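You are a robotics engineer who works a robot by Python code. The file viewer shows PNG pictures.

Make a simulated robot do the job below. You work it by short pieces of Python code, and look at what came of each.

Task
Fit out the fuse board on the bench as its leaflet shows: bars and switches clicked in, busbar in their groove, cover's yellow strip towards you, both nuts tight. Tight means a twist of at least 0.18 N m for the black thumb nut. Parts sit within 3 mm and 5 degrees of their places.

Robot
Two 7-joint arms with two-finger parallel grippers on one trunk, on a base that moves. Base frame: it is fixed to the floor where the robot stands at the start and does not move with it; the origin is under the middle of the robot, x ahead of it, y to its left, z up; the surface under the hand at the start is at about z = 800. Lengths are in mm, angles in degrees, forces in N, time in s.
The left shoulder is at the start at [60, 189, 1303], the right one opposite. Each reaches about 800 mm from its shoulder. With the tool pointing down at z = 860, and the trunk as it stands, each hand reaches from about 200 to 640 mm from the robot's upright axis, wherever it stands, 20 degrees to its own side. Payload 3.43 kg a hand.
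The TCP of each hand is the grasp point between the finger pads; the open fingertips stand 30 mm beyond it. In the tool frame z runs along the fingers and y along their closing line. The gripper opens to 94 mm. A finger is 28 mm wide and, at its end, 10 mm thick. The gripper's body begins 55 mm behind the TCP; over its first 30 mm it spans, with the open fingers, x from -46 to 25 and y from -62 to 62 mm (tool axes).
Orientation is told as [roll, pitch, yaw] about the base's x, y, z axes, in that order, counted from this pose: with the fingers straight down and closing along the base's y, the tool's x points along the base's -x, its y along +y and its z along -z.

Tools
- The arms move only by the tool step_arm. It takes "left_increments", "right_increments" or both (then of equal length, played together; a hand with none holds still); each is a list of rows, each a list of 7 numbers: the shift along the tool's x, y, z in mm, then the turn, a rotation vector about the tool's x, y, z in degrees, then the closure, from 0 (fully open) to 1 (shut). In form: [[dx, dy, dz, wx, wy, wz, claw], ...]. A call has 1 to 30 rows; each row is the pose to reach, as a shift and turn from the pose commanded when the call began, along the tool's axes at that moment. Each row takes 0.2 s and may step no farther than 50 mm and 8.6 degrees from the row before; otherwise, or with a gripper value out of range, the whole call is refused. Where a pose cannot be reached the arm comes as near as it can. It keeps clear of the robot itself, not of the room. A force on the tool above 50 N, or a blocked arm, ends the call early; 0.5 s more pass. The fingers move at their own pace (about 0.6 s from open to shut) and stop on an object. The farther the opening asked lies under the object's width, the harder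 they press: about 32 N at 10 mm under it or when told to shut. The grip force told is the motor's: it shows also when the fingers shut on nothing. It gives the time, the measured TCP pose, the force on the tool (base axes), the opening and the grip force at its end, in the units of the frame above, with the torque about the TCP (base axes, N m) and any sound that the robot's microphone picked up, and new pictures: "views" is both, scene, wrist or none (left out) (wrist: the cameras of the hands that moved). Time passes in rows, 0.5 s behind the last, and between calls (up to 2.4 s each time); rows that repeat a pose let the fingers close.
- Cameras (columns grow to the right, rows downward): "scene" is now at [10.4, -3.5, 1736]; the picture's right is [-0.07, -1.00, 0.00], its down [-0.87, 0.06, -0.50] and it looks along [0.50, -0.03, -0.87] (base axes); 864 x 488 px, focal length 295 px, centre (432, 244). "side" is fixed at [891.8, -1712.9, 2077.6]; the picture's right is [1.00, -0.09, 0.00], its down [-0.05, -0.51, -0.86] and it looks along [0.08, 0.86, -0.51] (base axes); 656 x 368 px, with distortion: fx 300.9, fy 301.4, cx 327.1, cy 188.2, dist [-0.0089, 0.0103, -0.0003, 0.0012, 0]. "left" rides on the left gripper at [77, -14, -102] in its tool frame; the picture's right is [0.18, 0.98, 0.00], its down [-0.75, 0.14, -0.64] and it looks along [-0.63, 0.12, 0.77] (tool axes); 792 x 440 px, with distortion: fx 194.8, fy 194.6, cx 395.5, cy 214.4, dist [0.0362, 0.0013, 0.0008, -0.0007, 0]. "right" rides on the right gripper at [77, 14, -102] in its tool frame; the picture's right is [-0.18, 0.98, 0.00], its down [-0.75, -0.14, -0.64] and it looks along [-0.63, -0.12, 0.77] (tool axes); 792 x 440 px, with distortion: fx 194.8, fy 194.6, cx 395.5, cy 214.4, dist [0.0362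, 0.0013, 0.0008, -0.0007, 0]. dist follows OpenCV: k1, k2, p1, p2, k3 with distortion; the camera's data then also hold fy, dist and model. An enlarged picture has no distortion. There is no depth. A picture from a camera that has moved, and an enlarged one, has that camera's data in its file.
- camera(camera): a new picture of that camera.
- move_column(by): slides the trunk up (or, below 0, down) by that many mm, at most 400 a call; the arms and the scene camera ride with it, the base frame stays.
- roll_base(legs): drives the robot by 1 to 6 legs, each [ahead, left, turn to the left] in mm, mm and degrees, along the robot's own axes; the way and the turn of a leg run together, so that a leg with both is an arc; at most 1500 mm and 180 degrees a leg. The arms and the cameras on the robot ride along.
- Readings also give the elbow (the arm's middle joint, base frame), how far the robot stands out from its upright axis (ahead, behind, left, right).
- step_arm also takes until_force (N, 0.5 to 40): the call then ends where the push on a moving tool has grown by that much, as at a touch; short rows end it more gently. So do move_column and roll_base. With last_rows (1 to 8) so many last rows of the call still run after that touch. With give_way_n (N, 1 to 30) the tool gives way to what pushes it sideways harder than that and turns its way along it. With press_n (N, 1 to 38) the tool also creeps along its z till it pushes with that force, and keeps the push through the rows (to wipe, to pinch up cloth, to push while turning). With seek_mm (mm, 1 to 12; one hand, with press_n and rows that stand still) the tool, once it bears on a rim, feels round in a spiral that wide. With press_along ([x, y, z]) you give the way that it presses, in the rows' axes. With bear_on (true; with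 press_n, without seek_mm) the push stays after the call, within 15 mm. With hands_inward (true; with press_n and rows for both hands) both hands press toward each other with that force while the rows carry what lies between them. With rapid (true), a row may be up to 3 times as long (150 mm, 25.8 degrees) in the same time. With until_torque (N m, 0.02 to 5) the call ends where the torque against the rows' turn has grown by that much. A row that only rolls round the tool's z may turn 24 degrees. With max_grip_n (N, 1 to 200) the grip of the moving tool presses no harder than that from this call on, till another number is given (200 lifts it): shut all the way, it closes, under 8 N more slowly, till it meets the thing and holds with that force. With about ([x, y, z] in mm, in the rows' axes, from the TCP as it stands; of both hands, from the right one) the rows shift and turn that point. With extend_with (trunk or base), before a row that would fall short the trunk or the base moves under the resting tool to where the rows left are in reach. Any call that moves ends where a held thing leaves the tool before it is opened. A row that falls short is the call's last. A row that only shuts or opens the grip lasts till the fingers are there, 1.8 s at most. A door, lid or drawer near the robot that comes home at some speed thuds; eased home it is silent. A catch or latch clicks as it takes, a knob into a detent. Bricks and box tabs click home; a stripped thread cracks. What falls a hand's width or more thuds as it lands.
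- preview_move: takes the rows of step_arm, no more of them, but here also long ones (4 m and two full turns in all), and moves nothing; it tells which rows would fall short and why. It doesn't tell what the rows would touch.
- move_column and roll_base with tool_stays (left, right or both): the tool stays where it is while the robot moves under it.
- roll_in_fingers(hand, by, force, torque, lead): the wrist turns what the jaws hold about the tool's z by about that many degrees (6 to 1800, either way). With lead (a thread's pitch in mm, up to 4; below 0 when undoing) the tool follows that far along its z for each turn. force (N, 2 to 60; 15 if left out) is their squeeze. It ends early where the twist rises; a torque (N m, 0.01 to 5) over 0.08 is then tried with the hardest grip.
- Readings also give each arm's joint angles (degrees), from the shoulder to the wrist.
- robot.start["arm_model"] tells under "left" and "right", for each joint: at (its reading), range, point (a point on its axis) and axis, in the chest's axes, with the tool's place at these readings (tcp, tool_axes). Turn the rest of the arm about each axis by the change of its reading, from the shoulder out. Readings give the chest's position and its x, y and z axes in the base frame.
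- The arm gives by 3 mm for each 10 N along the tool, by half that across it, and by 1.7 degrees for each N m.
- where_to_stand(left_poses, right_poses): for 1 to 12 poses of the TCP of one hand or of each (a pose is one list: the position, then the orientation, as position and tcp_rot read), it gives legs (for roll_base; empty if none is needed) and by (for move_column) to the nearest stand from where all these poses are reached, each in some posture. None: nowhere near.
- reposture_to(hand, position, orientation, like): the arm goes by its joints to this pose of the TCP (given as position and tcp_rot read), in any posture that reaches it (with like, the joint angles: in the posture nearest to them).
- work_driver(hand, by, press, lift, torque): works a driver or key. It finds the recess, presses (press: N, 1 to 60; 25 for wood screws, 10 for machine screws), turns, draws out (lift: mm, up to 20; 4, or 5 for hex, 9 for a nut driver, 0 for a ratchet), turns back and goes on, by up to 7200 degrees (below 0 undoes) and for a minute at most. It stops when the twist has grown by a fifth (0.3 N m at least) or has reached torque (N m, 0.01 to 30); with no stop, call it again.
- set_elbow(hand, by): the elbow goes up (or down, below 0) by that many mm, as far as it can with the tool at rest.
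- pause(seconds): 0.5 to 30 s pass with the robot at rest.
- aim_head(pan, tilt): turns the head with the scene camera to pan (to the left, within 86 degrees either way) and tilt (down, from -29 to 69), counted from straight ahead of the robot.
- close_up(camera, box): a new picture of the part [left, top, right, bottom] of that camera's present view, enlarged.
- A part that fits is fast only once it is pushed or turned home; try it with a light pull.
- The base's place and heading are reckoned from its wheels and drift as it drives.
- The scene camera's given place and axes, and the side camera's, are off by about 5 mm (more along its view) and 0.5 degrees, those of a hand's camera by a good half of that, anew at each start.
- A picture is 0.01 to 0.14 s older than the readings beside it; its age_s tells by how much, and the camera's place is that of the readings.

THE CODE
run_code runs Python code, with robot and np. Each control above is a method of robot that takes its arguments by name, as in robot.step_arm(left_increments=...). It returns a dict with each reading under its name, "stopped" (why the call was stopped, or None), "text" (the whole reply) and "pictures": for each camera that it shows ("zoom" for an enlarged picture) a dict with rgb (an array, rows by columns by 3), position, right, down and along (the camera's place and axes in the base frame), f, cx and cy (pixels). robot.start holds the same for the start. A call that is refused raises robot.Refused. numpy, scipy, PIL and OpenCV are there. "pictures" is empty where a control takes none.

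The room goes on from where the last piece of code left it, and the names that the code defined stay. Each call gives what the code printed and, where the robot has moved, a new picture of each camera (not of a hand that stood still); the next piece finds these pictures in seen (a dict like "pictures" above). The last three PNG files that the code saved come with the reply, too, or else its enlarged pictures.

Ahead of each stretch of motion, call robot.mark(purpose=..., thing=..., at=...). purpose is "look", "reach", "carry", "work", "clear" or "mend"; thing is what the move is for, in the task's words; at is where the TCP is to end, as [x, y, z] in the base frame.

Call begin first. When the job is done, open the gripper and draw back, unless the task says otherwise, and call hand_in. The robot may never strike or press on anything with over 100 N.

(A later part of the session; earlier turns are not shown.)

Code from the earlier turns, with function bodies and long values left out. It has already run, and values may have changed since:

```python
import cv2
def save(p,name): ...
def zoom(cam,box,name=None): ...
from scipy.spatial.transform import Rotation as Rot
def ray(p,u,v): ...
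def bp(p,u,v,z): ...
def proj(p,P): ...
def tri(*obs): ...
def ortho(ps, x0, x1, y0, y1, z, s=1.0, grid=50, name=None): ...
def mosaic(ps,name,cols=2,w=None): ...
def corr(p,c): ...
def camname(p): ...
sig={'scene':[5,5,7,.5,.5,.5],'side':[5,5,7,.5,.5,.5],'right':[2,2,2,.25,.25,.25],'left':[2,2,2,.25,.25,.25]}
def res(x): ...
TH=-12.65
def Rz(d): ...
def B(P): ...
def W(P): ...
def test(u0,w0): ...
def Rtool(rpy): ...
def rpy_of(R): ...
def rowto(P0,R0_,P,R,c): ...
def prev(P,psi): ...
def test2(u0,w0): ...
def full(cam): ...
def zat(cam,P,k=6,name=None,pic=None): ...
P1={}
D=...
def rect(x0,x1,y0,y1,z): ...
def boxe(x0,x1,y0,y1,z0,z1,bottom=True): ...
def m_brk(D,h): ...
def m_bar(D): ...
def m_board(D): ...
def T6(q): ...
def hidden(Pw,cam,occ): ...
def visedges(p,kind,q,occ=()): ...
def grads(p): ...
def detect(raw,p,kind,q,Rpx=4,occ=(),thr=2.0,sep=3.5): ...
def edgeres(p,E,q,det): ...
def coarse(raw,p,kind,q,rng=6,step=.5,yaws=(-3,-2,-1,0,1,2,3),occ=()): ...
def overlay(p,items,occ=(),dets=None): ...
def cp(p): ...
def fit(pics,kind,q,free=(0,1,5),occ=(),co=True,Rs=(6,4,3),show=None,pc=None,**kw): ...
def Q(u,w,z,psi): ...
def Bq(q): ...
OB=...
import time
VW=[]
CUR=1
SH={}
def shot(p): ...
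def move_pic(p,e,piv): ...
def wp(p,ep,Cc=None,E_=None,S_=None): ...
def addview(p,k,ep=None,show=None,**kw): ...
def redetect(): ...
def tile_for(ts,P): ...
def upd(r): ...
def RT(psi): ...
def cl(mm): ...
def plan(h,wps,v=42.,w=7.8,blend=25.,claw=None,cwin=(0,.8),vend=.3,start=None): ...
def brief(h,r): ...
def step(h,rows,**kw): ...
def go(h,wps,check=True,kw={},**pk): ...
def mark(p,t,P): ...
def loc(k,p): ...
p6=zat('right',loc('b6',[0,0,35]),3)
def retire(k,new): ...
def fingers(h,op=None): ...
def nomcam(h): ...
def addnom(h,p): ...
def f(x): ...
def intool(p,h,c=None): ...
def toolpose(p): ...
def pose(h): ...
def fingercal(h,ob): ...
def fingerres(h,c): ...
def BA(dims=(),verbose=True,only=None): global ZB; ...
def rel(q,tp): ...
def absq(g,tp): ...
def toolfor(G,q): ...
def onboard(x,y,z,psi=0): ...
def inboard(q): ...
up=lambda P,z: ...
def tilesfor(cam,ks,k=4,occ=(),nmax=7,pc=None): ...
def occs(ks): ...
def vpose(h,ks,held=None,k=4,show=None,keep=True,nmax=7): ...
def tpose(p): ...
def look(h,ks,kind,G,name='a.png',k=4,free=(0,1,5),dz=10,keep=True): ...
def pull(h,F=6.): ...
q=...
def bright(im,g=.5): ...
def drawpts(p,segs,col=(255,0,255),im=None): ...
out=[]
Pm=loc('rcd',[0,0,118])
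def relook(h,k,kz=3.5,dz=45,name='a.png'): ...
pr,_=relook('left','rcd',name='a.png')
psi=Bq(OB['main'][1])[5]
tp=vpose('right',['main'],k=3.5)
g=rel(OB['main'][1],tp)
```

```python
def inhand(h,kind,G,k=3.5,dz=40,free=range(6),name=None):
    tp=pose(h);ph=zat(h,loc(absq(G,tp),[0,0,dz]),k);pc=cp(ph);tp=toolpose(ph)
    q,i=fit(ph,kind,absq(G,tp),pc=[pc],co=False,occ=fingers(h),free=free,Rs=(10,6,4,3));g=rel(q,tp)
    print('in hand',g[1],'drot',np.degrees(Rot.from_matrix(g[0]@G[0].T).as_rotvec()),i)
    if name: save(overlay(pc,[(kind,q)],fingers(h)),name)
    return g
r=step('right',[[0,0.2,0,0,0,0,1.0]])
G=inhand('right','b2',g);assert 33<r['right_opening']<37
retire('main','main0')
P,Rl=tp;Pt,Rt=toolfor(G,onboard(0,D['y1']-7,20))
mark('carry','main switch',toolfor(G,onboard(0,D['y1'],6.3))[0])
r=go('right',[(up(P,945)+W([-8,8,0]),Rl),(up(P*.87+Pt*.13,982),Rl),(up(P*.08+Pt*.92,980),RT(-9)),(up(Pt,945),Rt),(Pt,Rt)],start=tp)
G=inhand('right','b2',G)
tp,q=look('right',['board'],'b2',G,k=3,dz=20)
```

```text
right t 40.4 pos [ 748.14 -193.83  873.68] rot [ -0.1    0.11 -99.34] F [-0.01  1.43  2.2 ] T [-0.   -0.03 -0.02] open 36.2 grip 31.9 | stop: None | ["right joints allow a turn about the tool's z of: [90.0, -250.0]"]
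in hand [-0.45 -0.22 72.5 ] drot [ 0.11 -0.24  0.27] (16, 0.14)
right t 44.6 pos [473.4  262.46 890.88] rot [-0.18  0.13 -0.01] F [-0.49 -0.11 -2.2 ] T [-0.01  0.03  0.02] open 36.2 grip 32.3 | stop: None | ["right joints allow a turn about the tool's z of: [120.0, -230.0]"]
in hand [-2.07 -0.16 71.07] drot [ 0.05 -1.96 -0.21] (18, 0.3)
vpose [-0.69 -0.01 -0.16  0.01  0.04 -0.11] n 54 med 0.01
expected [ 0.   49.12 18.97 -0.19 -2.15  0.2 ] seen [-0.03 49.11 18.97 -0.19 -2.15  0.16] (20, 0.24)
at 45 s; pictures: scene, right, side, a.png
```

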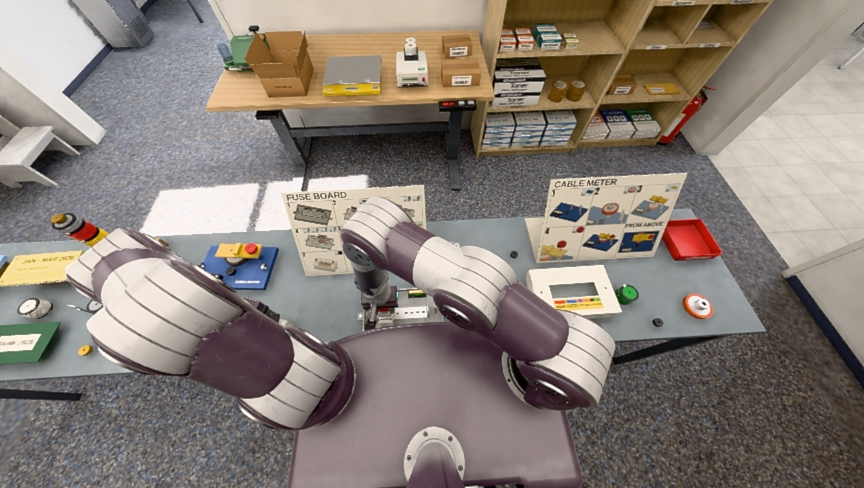

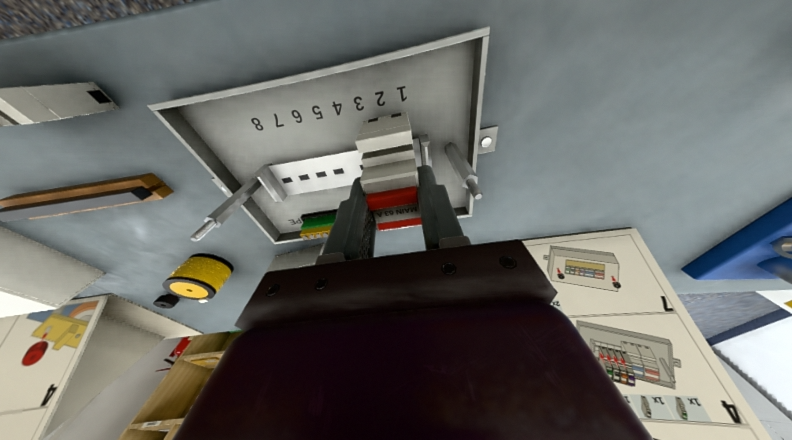

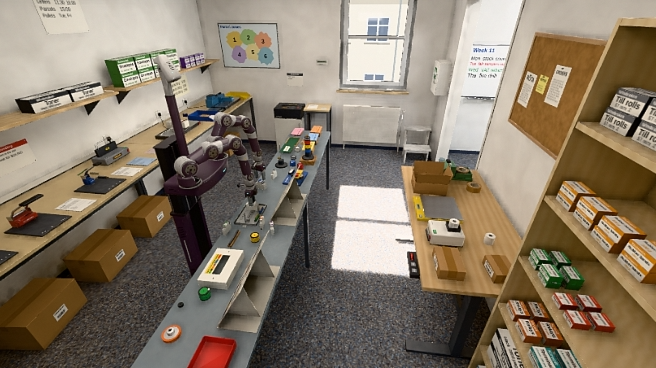

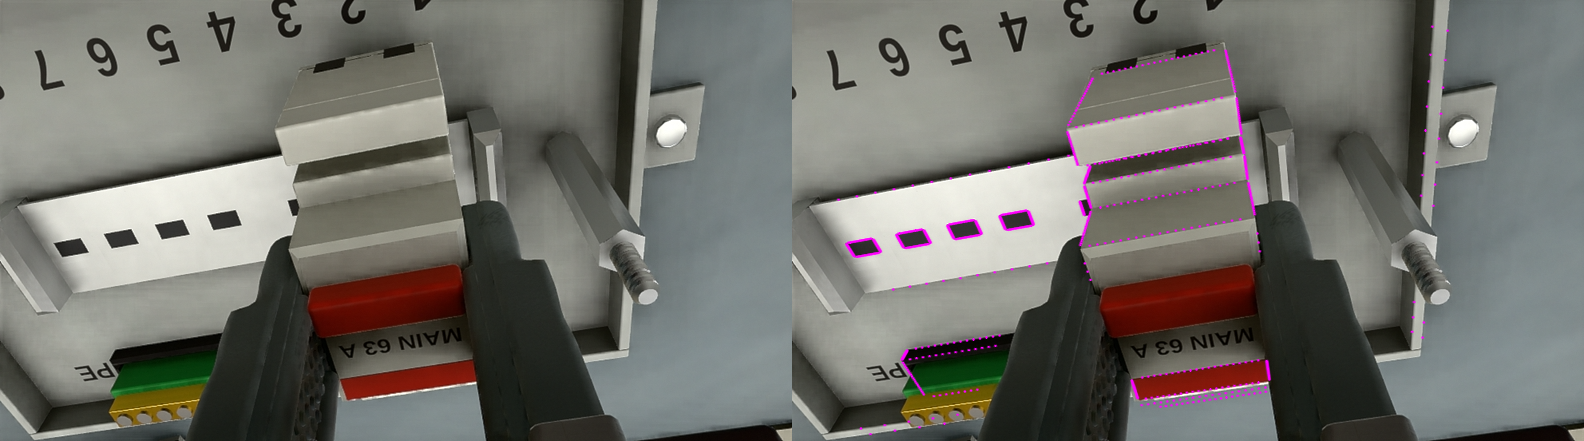

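```python
D.update(nc=1.5,ncz=1.5,rc0=18.3,fl=41.)
def m_brk(D,h):
    d=type('d',(),D)
    pr=[(-d.fl,0),(-d.rc0,0),(-d.rc,d.rz),(d.rc,d.rz),(d.rc0,0),(d.fl,0),(d.bl,d.bh),(d.nl,d.bh),(d.nl,d.nh-d.ncz),(d.nl-d.nc,d.nh),(-d.nl+d.nc,d.nh),(-d.nl,d.nh-d.ncz),(-d.nl,d.bh),(-d.g1,d.bh),(-d.g1,d.gz),(-d.g2,d.gz),(-d.g2,d.bh),(-d.bl,d.bh)]
    E=[]
    for i,(x,z) in enumerate(pr):
        x2,z2=pr[(i+1)%len(pr)]
        E+=[((x,h,z),(x2,h,z2)),((x,-h,z),(x2,-h,z2)),((x,-h,z),(x,h,z))]
    E+=rect(d.st1,d.st2,-h+d.stm,h-d.stm,d.nh+d.stz)
    for s in (1,-1): E+=[((s*d.bl,-h,d.rz),(s*d.bl,h,d.rz))]+[((s*d.rc,y,d.rz),(s*d.bl,y,d.rz)) for y in (h,-h)]
    Bx=[(-d.bl,d.bl,-h,h,d.rz,d.gz),(-d.g1,d.bl,-h,h,d.gz-1,d.bh),(-d.bl,-d.g2,-h,h,d.gz-1,d.bh),(-d.nl,d.nl,-h,h,d.bh-1,d.nh-d.ncz),(-d.nl+d.nc,d.nl-d.nc,-h,h,d.bh-1,d.nh),(-min(d.fl,d.bl),-max(d.rc,d.rc0),-h,h,0,d.rz+1),(max(d.rc,d.rc0),min(d.fl,d.bl),-h,h,0,d.rz+1),(-15,-4,-h+1,h-1,d.nh,d.nh+8)]
    return np.array(E,float),np.array(Bx,float)
D['stz']=0.3;dims=[d for d in D if d!='es']
sig['left']=[2,2,2,.3,.3,.3];sig['right']=[2,2,2,.3,.3,.3]
def redetect(kinds=None,Rp=4):
    for v in VW:
        kind,q=OB[v['k']]
        if kinds and kind not in kinds: continue
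        v['det']=detect(v['p'],wp(v['p'],v['ep']),kind,q,Rp,v['occ'])
t=time.time()
redetect(('b1','b2'),5);BA(dims,False);redetect(None,4);BA(dims,False);redetect(None,3);BA(dims);print(time.time()-t)
vs=[v for v in VW if OB[v['k']][0] in('b1','b2') and v['p']['cam']!='scene'][-9:]
mosaic([overlay(wp(v['p'],v['ep']),[OB[v['k']]],v['occ']) for v in vs[::3]]+[overlay(wp(p6,1),[OB['b6']])],'b.png')
G=inhand('right','b2',g,name='a.png')
```

```text
('c', 'scene') [-0.17  4.49 -4.77  0.1  -0.28 -0.01] +- [1.13 1.26 0.89 0.1  0.09 0.09]
('c', 'left') [ 1.32 -1.56  0.02 -0.1   0.05 -0.43] +- [0.23 0.41 0.4  0.07 0.07 0.07]
('c', 'right') [-0.3  -2.87 -1.02  0.1   0.21  0.49] +- [0.2  0.37 0.37 0.06 0.06 0.06]
('e', 0) [ 3.69 -0.03  0.54 -0.01 -0.01 -0.21] +- [0.89 0.89 0.59 0.06 0.06 0.08]
z [800.58] +- [0.46]
med 0.17786928188632145 shot rms [0.51 0.46 0.5  0.05 0.05 0.05] last [-0.76 -0.21 -0.14  0.02  0.04 -0.07]
b16 [483.7  779.94 -98.85] +- [0.53 0.53 0.09]
b20 [594.88  97.68  98.17] +- [0.28 0.35 0.06]
b32 [679.49  50.77 -71.8 ] +- [0.31 0.37 0.09]
b6 [381.85   5.9  -93.21] +- [0.33 0.4  0.09]
blue0 [529.96 -63.57  -5.67] +- [0.33 0.39 0.11]
blue1 [ 494.62 -107.53   -1.99] +- [0.41 0.51 0.12]
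board [474.15 212.51  -0.25] +- [0.28 0.34 0.05]
green0 [424.06 772.04  -4.62] +- [0.52 0.54 0.09]
main0 [ 747.58 -192.87  -99.27] +- [0.4  0.47 0.07]
rcd [429.56 590.5  -20.51] +- [0.41 0.44 0.1 ]
{'bl': 41.0, 'bh': 47.06, 'nl': 22.57, 'nh': 65.8, 'g1': 28.54, 'g2': 32.62, 'gz': 35.02, 'rc': 17.92, 'rz': 3.56, 'w1': 8.82, 'w2': 18.12, 'st1': 13.45, 'st2': 20.72, 'stm': 1.73, 'al': 26.66, 'aw': 6.91, 'ah': 18.94, 'cl': 24.7, 'cw': 4.32, 'ch': 27.65, 'ou': 80.13, 'ow': 125.22, 'oh': 18.0, 'wt': 3.99, 'ru': 17.73, 'rh': 9.76, 'fz': 2.47, 'hu': 61.12, 'hw': 47.07, 'hl': 31.07, 'hd': 10.54, 'hh': 9.12, 'sl': 5.01, 'su': 2.82, 'y1': 55.85, 'y2': 18.62, 'y3': -9.3, 'y4': -27.94, 'y5': -46.58, 'y6': -65.2, 'nc': 1.34, 'ncz': 0.01, 'rc0': 17.92, 'fl': 40.93, 'stz': 1.73}
9.041920900344849
in hand [-0.11 -0.19 72.77] drot [0.11 0.08 0.11] (18, 0.19)
at 45 s; pictures: b.png, a.png
```

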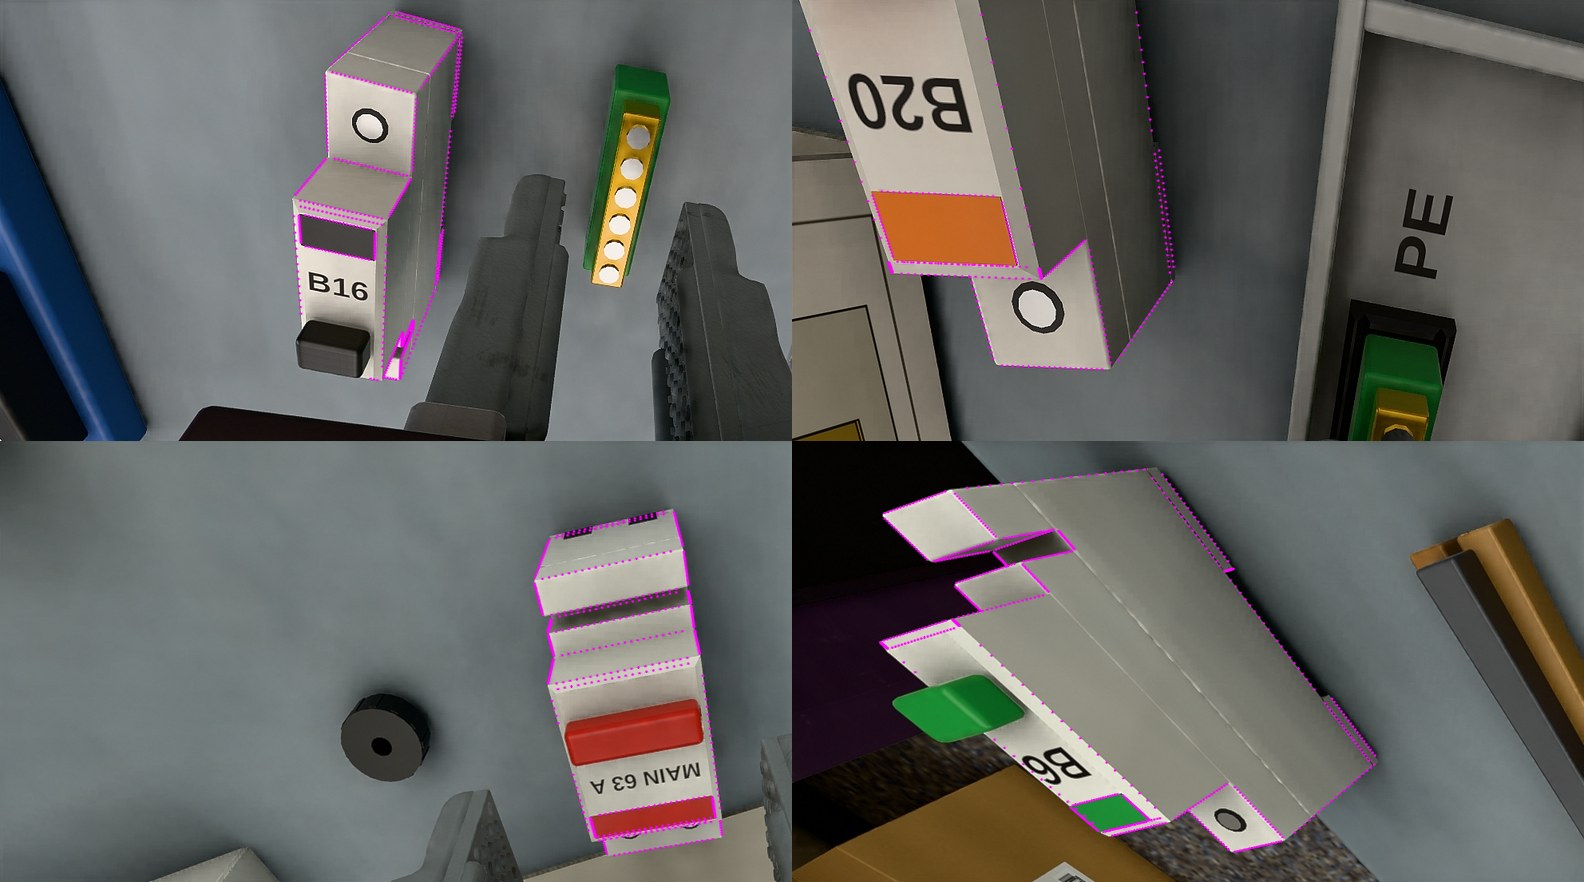

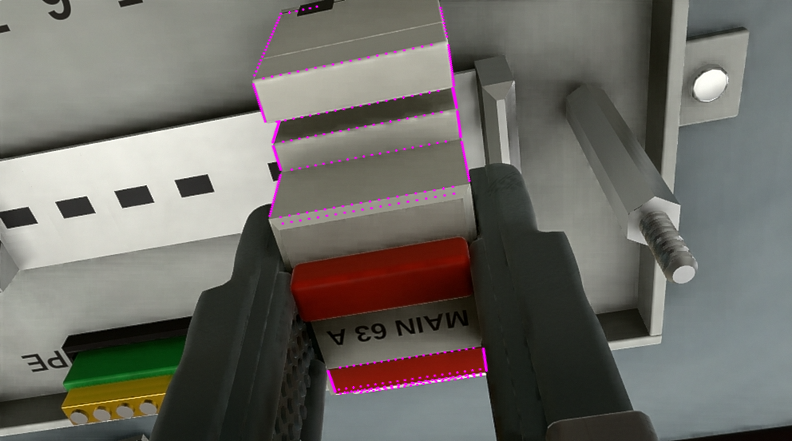

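```python
def m_brk(D,h):
    d=type('d',(),D)
    pr=[(-d.bl,0),(-d.rc,0),(-d.rc,d.rz),(d.rc,d.rz),(d.rc,0),(d.bl,0),(d.bl,d.bh),(d.nl,d.bh),(d.nl,d.nh),(-d.nl,d.nh),(-d.nl,d.bh),(-d.g1,d.bh),(-d.g1,d.gz),(-d.g2,d.gz),(-d.g2,d.bh),(-d.bl,d.bh)]
    E=[]
    for i,(x,z) in enumerate(pr):
        x2,z2=pr[(i+1)%len(pr)]
        E+=[((x,h,z),(x2,h,z2)),((x,-h,z),(x2,-h,z2)),((x,-h,z),(x,h,z))]
    E+=rect(d.st1,d.st2,-h+d.stm,h-d.stm,d.nh+d.stz)
    for s in (1,-1): E+=[((s*d.bl,-h,d.rz),(s*d.bl,h,d.rz))]+[((s*d.rc,y,d.rz),(s*d.bl,y,d.rz)) for y in (h,-h)]
    Bx=[(-d.bl,d.bl,-h,h,d.rz,d.gz),(-d.g1,d.bl,-h,h,d.gz-1,d.bh),(-d.bl,-d.g2,-h,h,d.gz-1,d.bh),(-d.nl,d.nl,-h,h,d.bh-1,d.nh),(-d.nl+1.5,d.nl-1.5,-h+1.5,h-1.5,d.bh-1,d.nh+1.5),(-d.bl,-d.rc,-h,h,0,d.rz+1),(d.rc,d.bl,-h,h,0,d.rz+1),(-15,-4,-h+1,h-1,d.nh,d.nh+9)]
    return np.array(E,float),np.array(Bx,float)
for k in ('nc','ncz','rc0','fl'): D.pop(k)
dims=[d for d in D if d!='es']
redetect(None,3);BA(dims,only=['board'])
G=inhand('right','b2',g,k=3,dz=30)
sh=[];tp=vpose('right',['board','blue','green'],('b2',G),show=sh,keep=False,k=5,nmax=9);mosaic(sh[:6],'b.png');print(inboard(absq(G,tp)))
tp,q=look('right',['board'],'b2',G,k=3,dz=20,keep=False)
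```

```text
('c', 'scene') [-0.27  4.53 -4.68  0.1  -0.27 -0.01] +- [1.11 1.26 0.89 0.1  0.09 0.09]
('c', 'left') [ 1.33 -1.51  0.04 -0.08  0.05 -0.43] +- [0.23 0.41 0.4  0.07 0.07 0.07]
('c', 'right') [-0.27 -2.87 -1.02  0.1   0.2   0.49] +- [0.2  0.37 0.37 0.06 0.06 0.06]
z [800.61] +- [0.46]
med 0.1766422088899056 shot rms [0.51 0.45 0.5  0.05 0.05 0.05] last [-0.77 -0.19 -0.16  0.01  0.04 -0.07]
board [474.14 212.51  -0.25] +- [0.28 0.34 0.05]
in hand [-0.05 -0.02 72.71] drot [-0.04  0.09  0.02] (18, 0.16)
vpose [-0.89 -0.12 -0.21 -0.01  0.01 -0.06] n 51 med 0.13
[-1.94 49.27 17.34 -0.01  0.1   0.22]
vpose [-0.8  -0.19 -0.15  0.01  0.03 -0.06] n 54 med 0.01
expected [-1.92 49.27 17.35  0.01  0.13  0.22] seen [-1.9  49.28 17.35  0.01  0.13  0.23] (17, 0.23)
at 45 s; pictures: b.png, a.png
```

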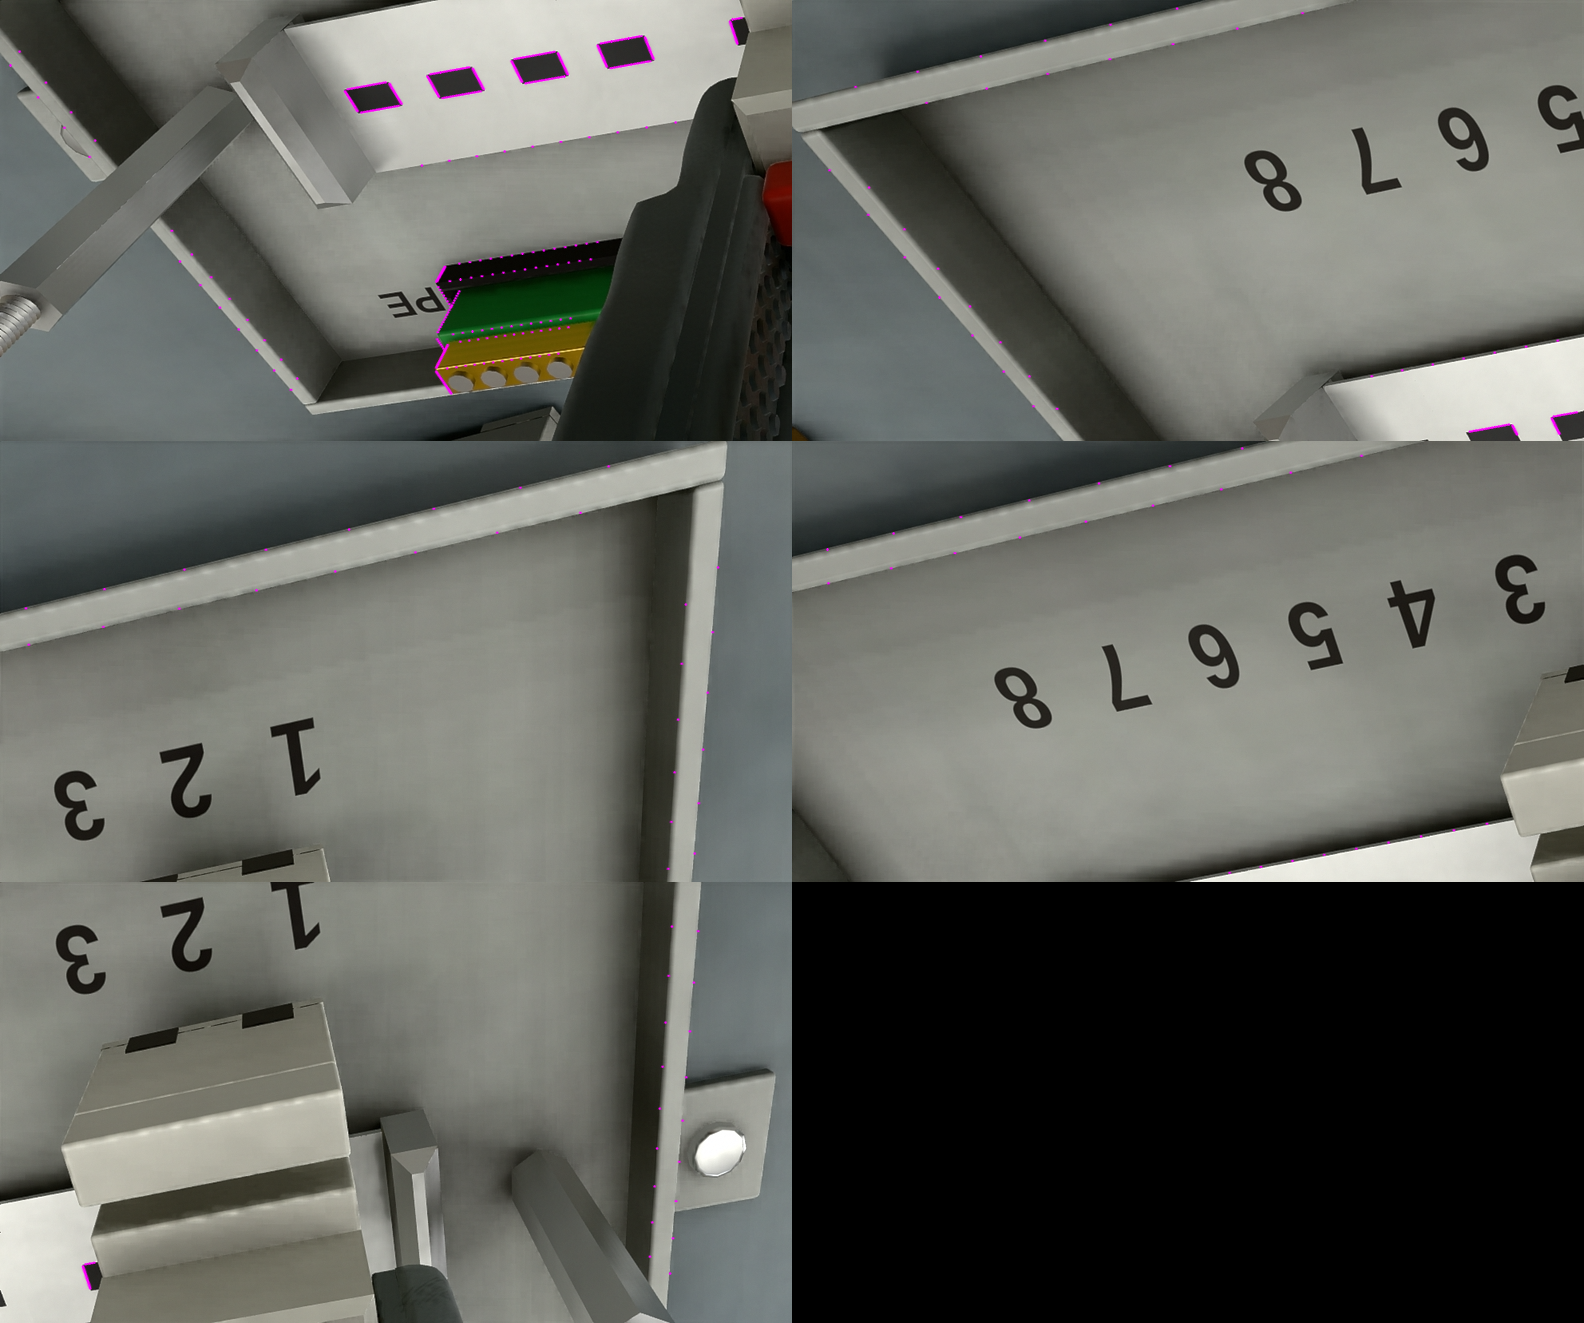

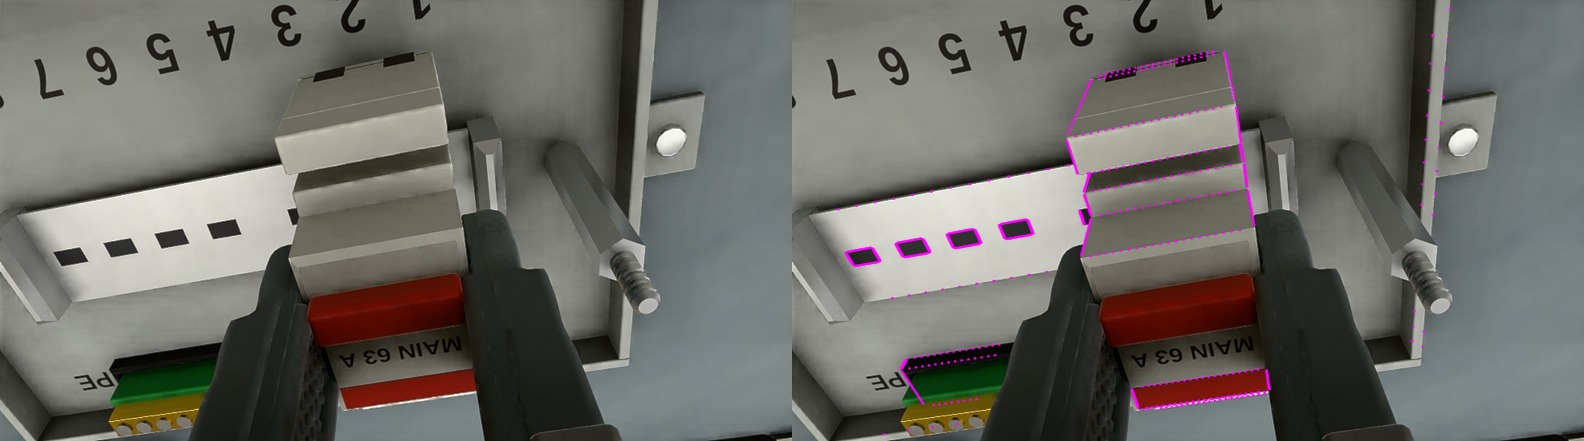

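```python
G=rel(q,tp)
w1=toolfor(G,onboard(0,D['y1']-0.2,11.8))
r=go('right',[w1],start=tp,v=6,vend=.6)
tp,q=look('right',['board'],'b2',G,k=3,dz=20)
```

```text
right t 45.4 pos [474.75 268.26 886.57] rot [-0.2   0.13 -0.16] F [ 0.51  0.01 -1.7 ] T [-0.02  0.03  0.01] open 36.2 grip 32.1 | stop: None | ["right joints allow a turn about the tool's z of: [120.0, -230.0]"]
vpose [-0.18  0.36 -0.89 -0.    0.04  0.1 ] n 56 med 0.02
expected [-0.08 55.9  12.3  -0.04  0.15  0.23] seen [-0.1  55.87 12.3  -0.04  0.15  0.17] (19, 0.17)
at 45 s; pictures: scene, right, side, a.png
```

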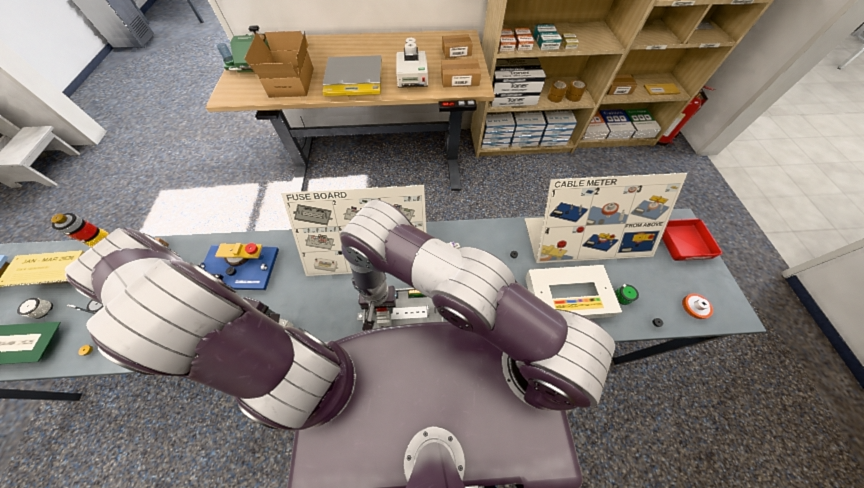

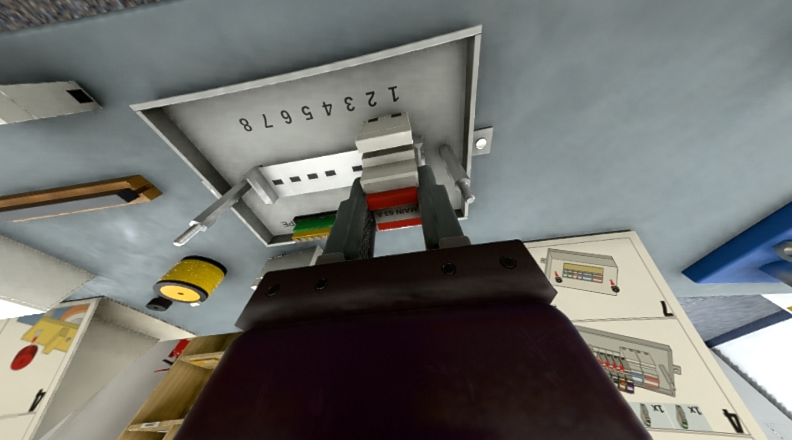

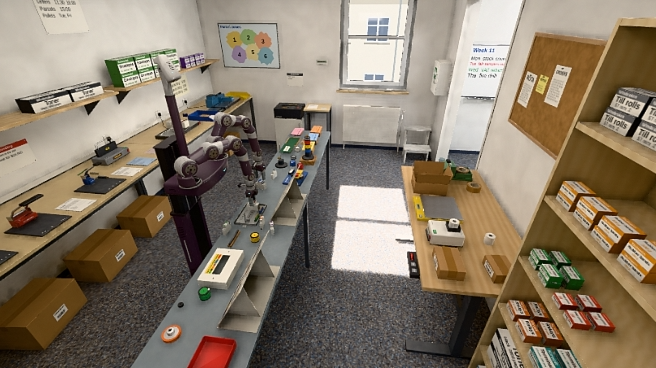

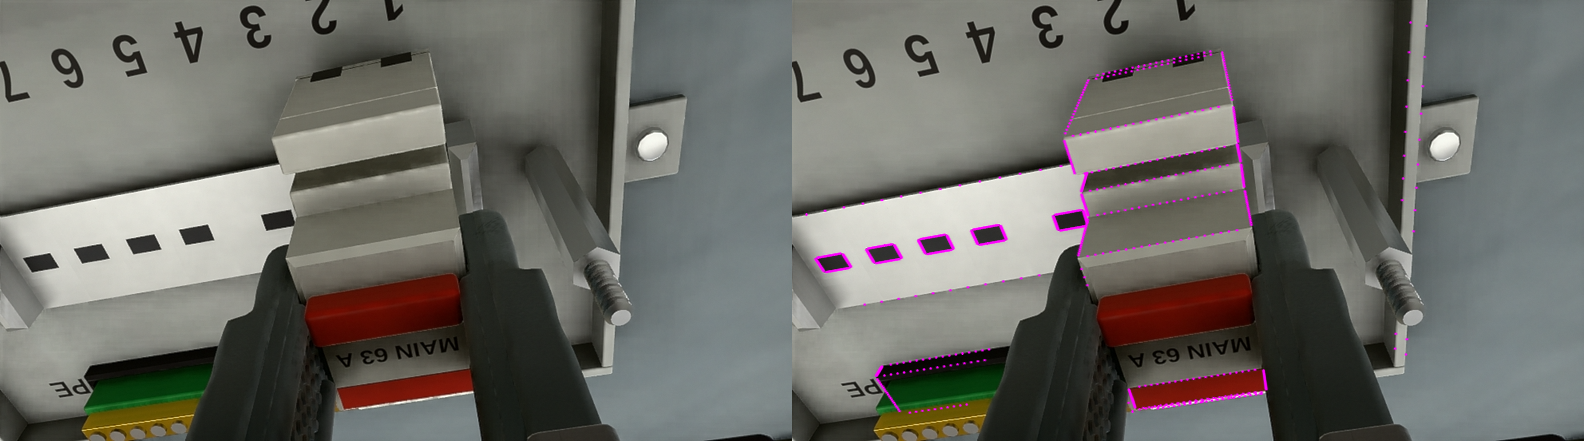

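```python
w1=toolfor(G,onboard(0,D['y1'],10.5));w2=toolfor(G,onboard(0,D['y1'],2))
mark('work','main switch',w2[0]+[0,0,4])
r=go('right',[w1,w2],start=tp,v=1.8,blend=.5,vend=1,kw=dict(until_force=8))
tp,q=look('right',['board'],'b2',G,k=3,dz=20,keep=False)
```

```text
right t 47.2 pos [475.2  267.46 880.12] rot [-0.06 -0.07 -0.45] F [-2.17  0.54 -3.1 ] T [ 0.07  0.07 -0.05] open 36.2 grip 32.0 | stop: stopped in row 7 (right hand): the force on the tool changed by as much as was asked; the commanded pose now lies on the row's line, as far along as the tool got | ["right joints allow a turn about the tool's z of: [120.0, -230.0]", 'heard: snap', "stopped in row 7 (right hand): the force on the tool changed by as much as was asked; the commanded pose now lies on the row's line, as far along as the tool got"]
vpose [-0.43  1.29 -0.1   0.    0.05  0.01] n 55 med 0.09
expected [ 0.15 56.03  6.63  0.12 -0.06 -0.13] seen [ 0.12 56.05  6.63  0.12 -0.06 -0.17] (18, 0.14)
at 47 s; pictures: scene, right, side, a.png
```

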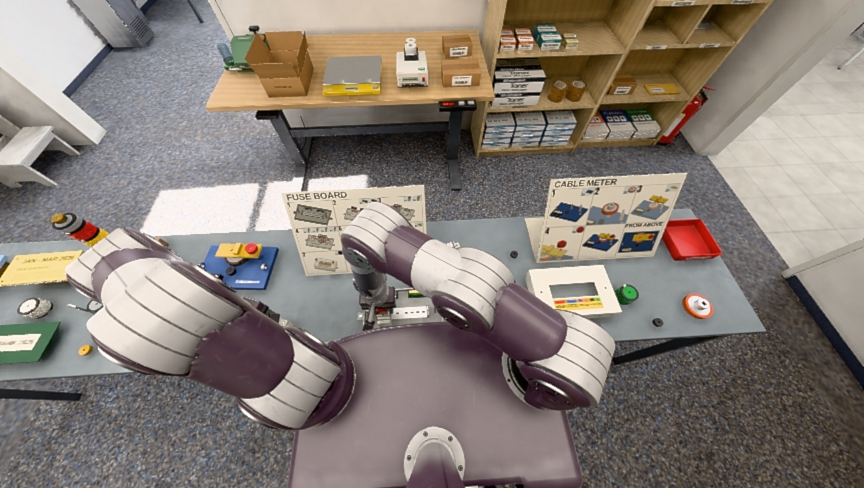

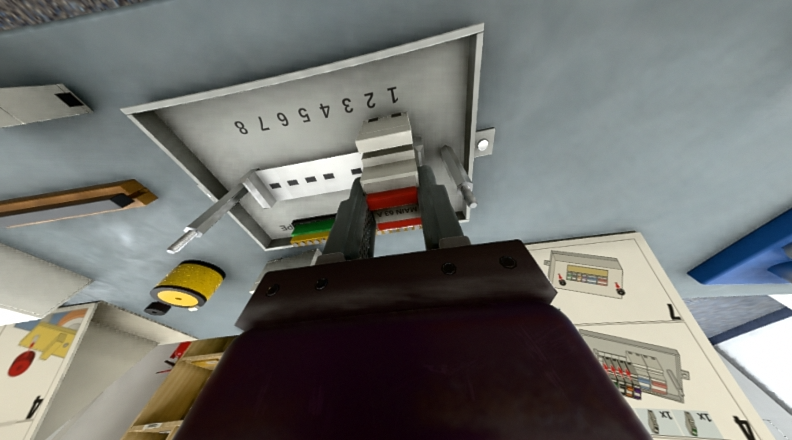

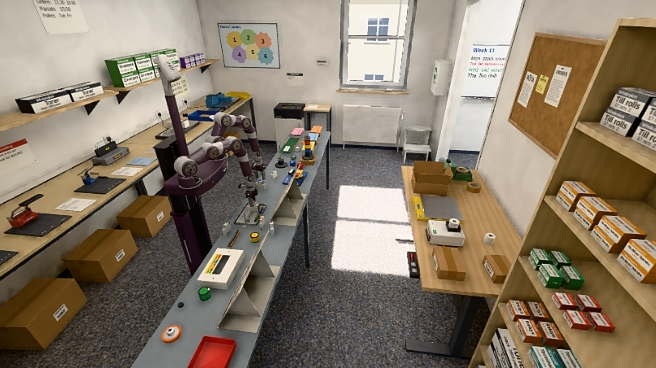

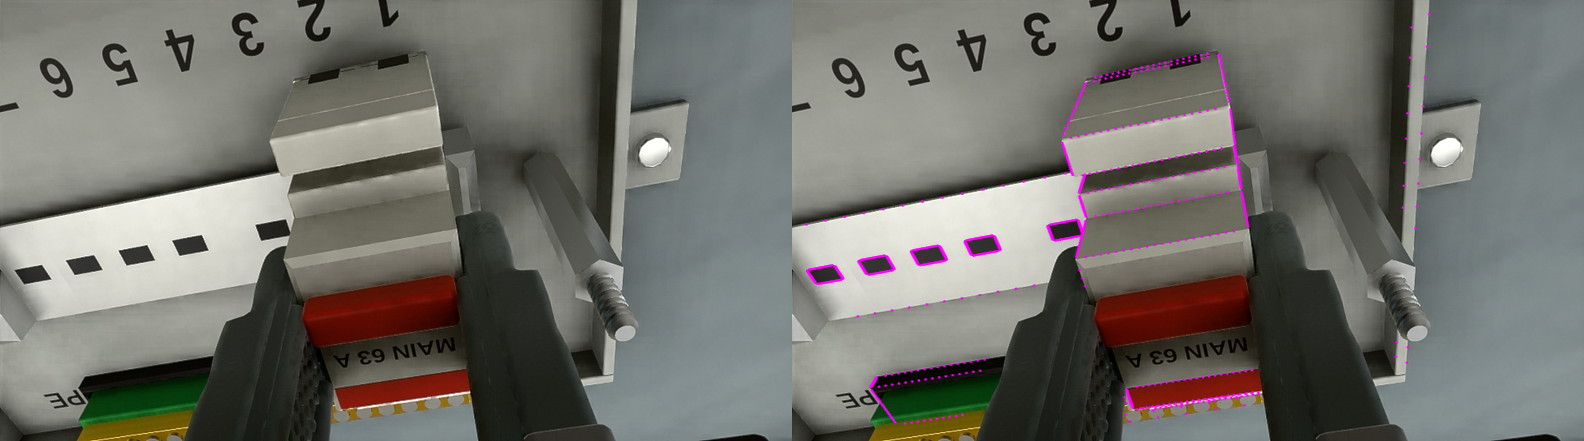

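```python
r=pull('right',8);tp,q=look('right',['board'],'b2',G,k=3,dz=20,keep=False)
assert inboard(q)[2]<7.2 and r['right_force'][2]<-5
OB['main']=('b2',q)
mark('clear','main switch',up(tp[0],950))
r=step('right',[[0,0,2,0,0,0,cl(43)]])
OFF=-6.9
psi=Bq(OB['b32'][1])[5]+90;Pm=loc('b32',[0,OFF,120])
mark('reach','B32 switch',loc('b32',[0,OFF,80]))
r=go('right',[(up(tp[0],935),tp[1]),(up(tp[0]*.85+Pm*.15,955),None),(up(Pm*.92+tp[0]*.08,950),RT(psi)),(Pm,RT(psi))],start=tp,claw=cl(62),cwin=(.3,.8))
pr,_=relook('left','rcd',name='a.png');pm,_=relook('right','b32',name='b.png')
```

```text
right t 48.0 pos [475.18 267.54 880.12] rot [-0.06 -0.07 -0.45] F [ -2.88   1.4  -11.1 ] T [ 0.26 -0.07  0.01] open 36.2 grip 31.7 | stop: None | ["right joints allow a turn about the tool's z of: [120.0, -230.0]"]
vpose [-0.43  1.19 -0.11  0.    0.05  0.01] n 55 med 0.04
expected [ 0.15 56.02  6.62  0.11 -0.06 -0.13] seen [ 0.12 56.06  6.62  0.11 -0.06 -0.12] (18, 0.14)
right t 48.7 pos [475.18 267.59 880.27] rot [-0.1  -0.03 -0.46] F [ 0.89 -0.31 -0.2 ] T [0.02 0.03 0.01] open 43.1 grip 0.0 | stop: None | ["right joints allow a turn about the tool's z of: [120.0, -230.0]"]
right t 51.5 pos [671.89  46.13 921.53] rot [-0.07  0.14 18.12] F [-0.35 -0.28  0.3 ] T [-0.01  0.07  0.  ] open 62.0 grip 0.0 | stop: None | ["right joints allow a turn about the tool's z of: [170.0, -170.0]"]
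rcd seen [429.71 590.03 800.61   0.     0.   -20.43] map [429.57 590.5  800.61   0.     0.   -20.52] (25, 0.18)
b32 seen [678.76  49.69 800.61   0.     0.   -71.81] map [679.46  50.79 800.61   0.     0.   -71.8 ] (29, 0.2)
at 51 s; pictures: scene, right, side, a.png, b.png
```

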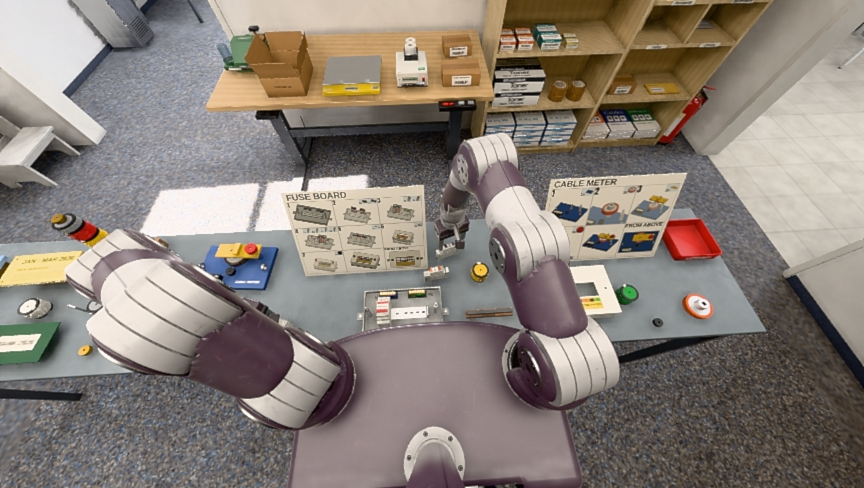

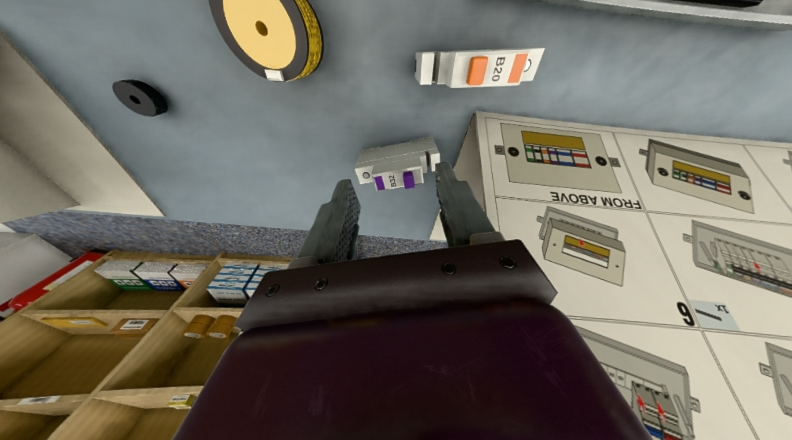

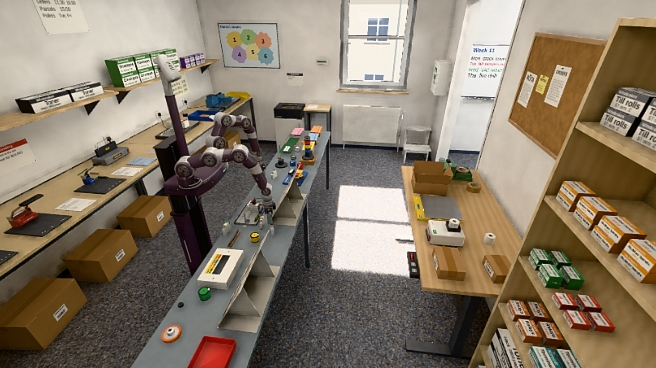

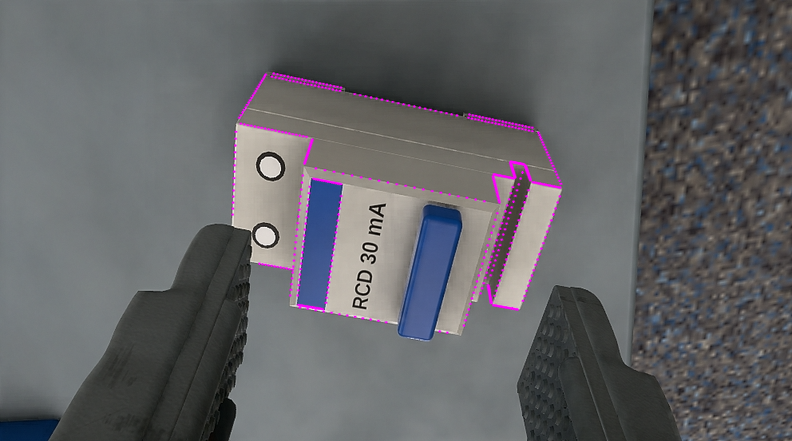

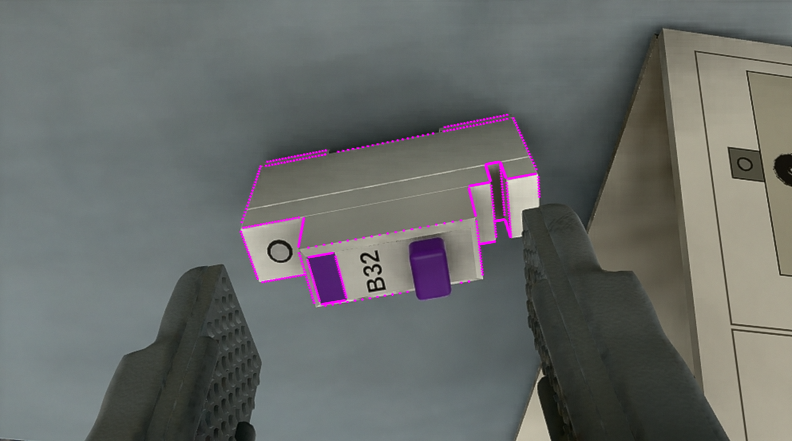

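```python
def pick(h,k,thing,off,side=90,extra=()):
    kind=OB[k][0]
    tp=vpose(h,[k]+list(extra),k=3.5)
    assert np.abs(SH[VW[-1]['sh'] if 'sh' in VW[-1] else shot(VW[-1]['p'])][:3]).max()<3.5
    psi=Bq(OB[k][1])[5]+side
    mark('reach',thing,loc(k,[0,off,80]))
    r=go(h,[(loc(k,[0,off,104]),RT(psi)),(loc(k,[0,off,80]),RT(psi))],start=tp,claw=cl(56),v=25,blend=8)
    tp=vpose(h,[k]+list(extra),k=3.5);g=rel(OB[k][1],tp);dps=Bq(OB[k][1])[5]+side-rpy_of(Rz(-TH)@tp[1])[2];print('before grip',g[1],dps)
    assert abs(g[1][1])<2 and abs(dps)<1.5 and abs(g[1][2]-80)<2.5
    gx=-abs(off) if side==90 else abs(off)
    row=[float(g[1][0]-gx),float(g[1][1]),0,0,0,float(-dps),1.0]
    r=step(h,[row]);assert 43<r[h+'_opening']<46.5
    tp=(tp[0]+tp[1]@row[:3],tp[1]@Rot.from_rotvec(np.radians(row[3:6])).as_matrix())
    G=inhand(h,kind,rel(OB[k][1],tp),k=3.5,dz=35,name='b.png');retire(k,k+'0')
    return tp,G
tp,G=pick('left','rcd','RCD switch',0)
P,Rl=tp;Pt,Rt=toolfor(G,onboard(0,D['y2']-8,20))
mark('carry','RCD switch',toolfor(G,onboard(0,D['y2'],6.6))[0])
r=go('left',[(up(P,945),Rl),(up(P*.8+Pt*.2,990),Rl),(up(Pt,988)+W([0,-3,0]),Rt),(Pt,Rt)],start=tp)
G=inhand('left','b2',G,dz=35)
tp,q=look('left',['board','main'],'b2',G,k=3,dz=20)
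```

```text
vpose [ 0.06  0.28 -0.2   0.08  0.04 -0.02] n 25 med 0.22
left t 52.6 pos [428.08 590.58 880.74] rot [-0.18  0.24 69.47] F [-0.18 -0.55  0.  ] T [0.01 0.   0.01] open 56.4 grip 0.0 | stop: None | ["left joints allow a turn about the tool's z of: [180.0, -160.0]"]
vpose [ 1.39 -0.67 -0.05  0.01  0.    0.09] n 22 med 0.2
before grip [-0.57  0.22 80.09] -0.077631521249927
left t 53.3 pos [429.66 591.11 879.92] rot [ 0.02  0.06 69.49] F [ 0.13 -1.51  0.7 ] T [-0.09 -0.06 -0.03] open 44.6 grip 32.0 | stop: None | ["left joints allow a turn about the tool's z of: [180.0, -160.0]"]
in hand [ 0.15 -0.11 80.03] drot [0.27 0.28 0.19] (23, 0.21)
left t 56.8 pos [474.16 224.01 898.08] rot [ 0.23 -0.39 89.67] F [ 0.29  0.07 -1.9 ] T [ 0.02 -0.02  0.01] open 44.6 grip 31.8 | stop: None | ["left joints allow a turn about the tool's z of: [360.0, -50.0]"]
in hand [ 0.09 -0.09 79.84] drot [-0.01 -0.02  0.  ] (23, 0.24)
vpose [ 0.6  -1.32  0.65  0.04  0.11  0.02] n 79 med 0.19
expected [ 0.22 10.82 18.32  0.36  0.27 -0.25] seen [ 0.25 10.8  18.32  0.36  0.27 -0.29] (23, 0.23)
at 57 s; pictures: scene, left, side, b.png, a.png
```

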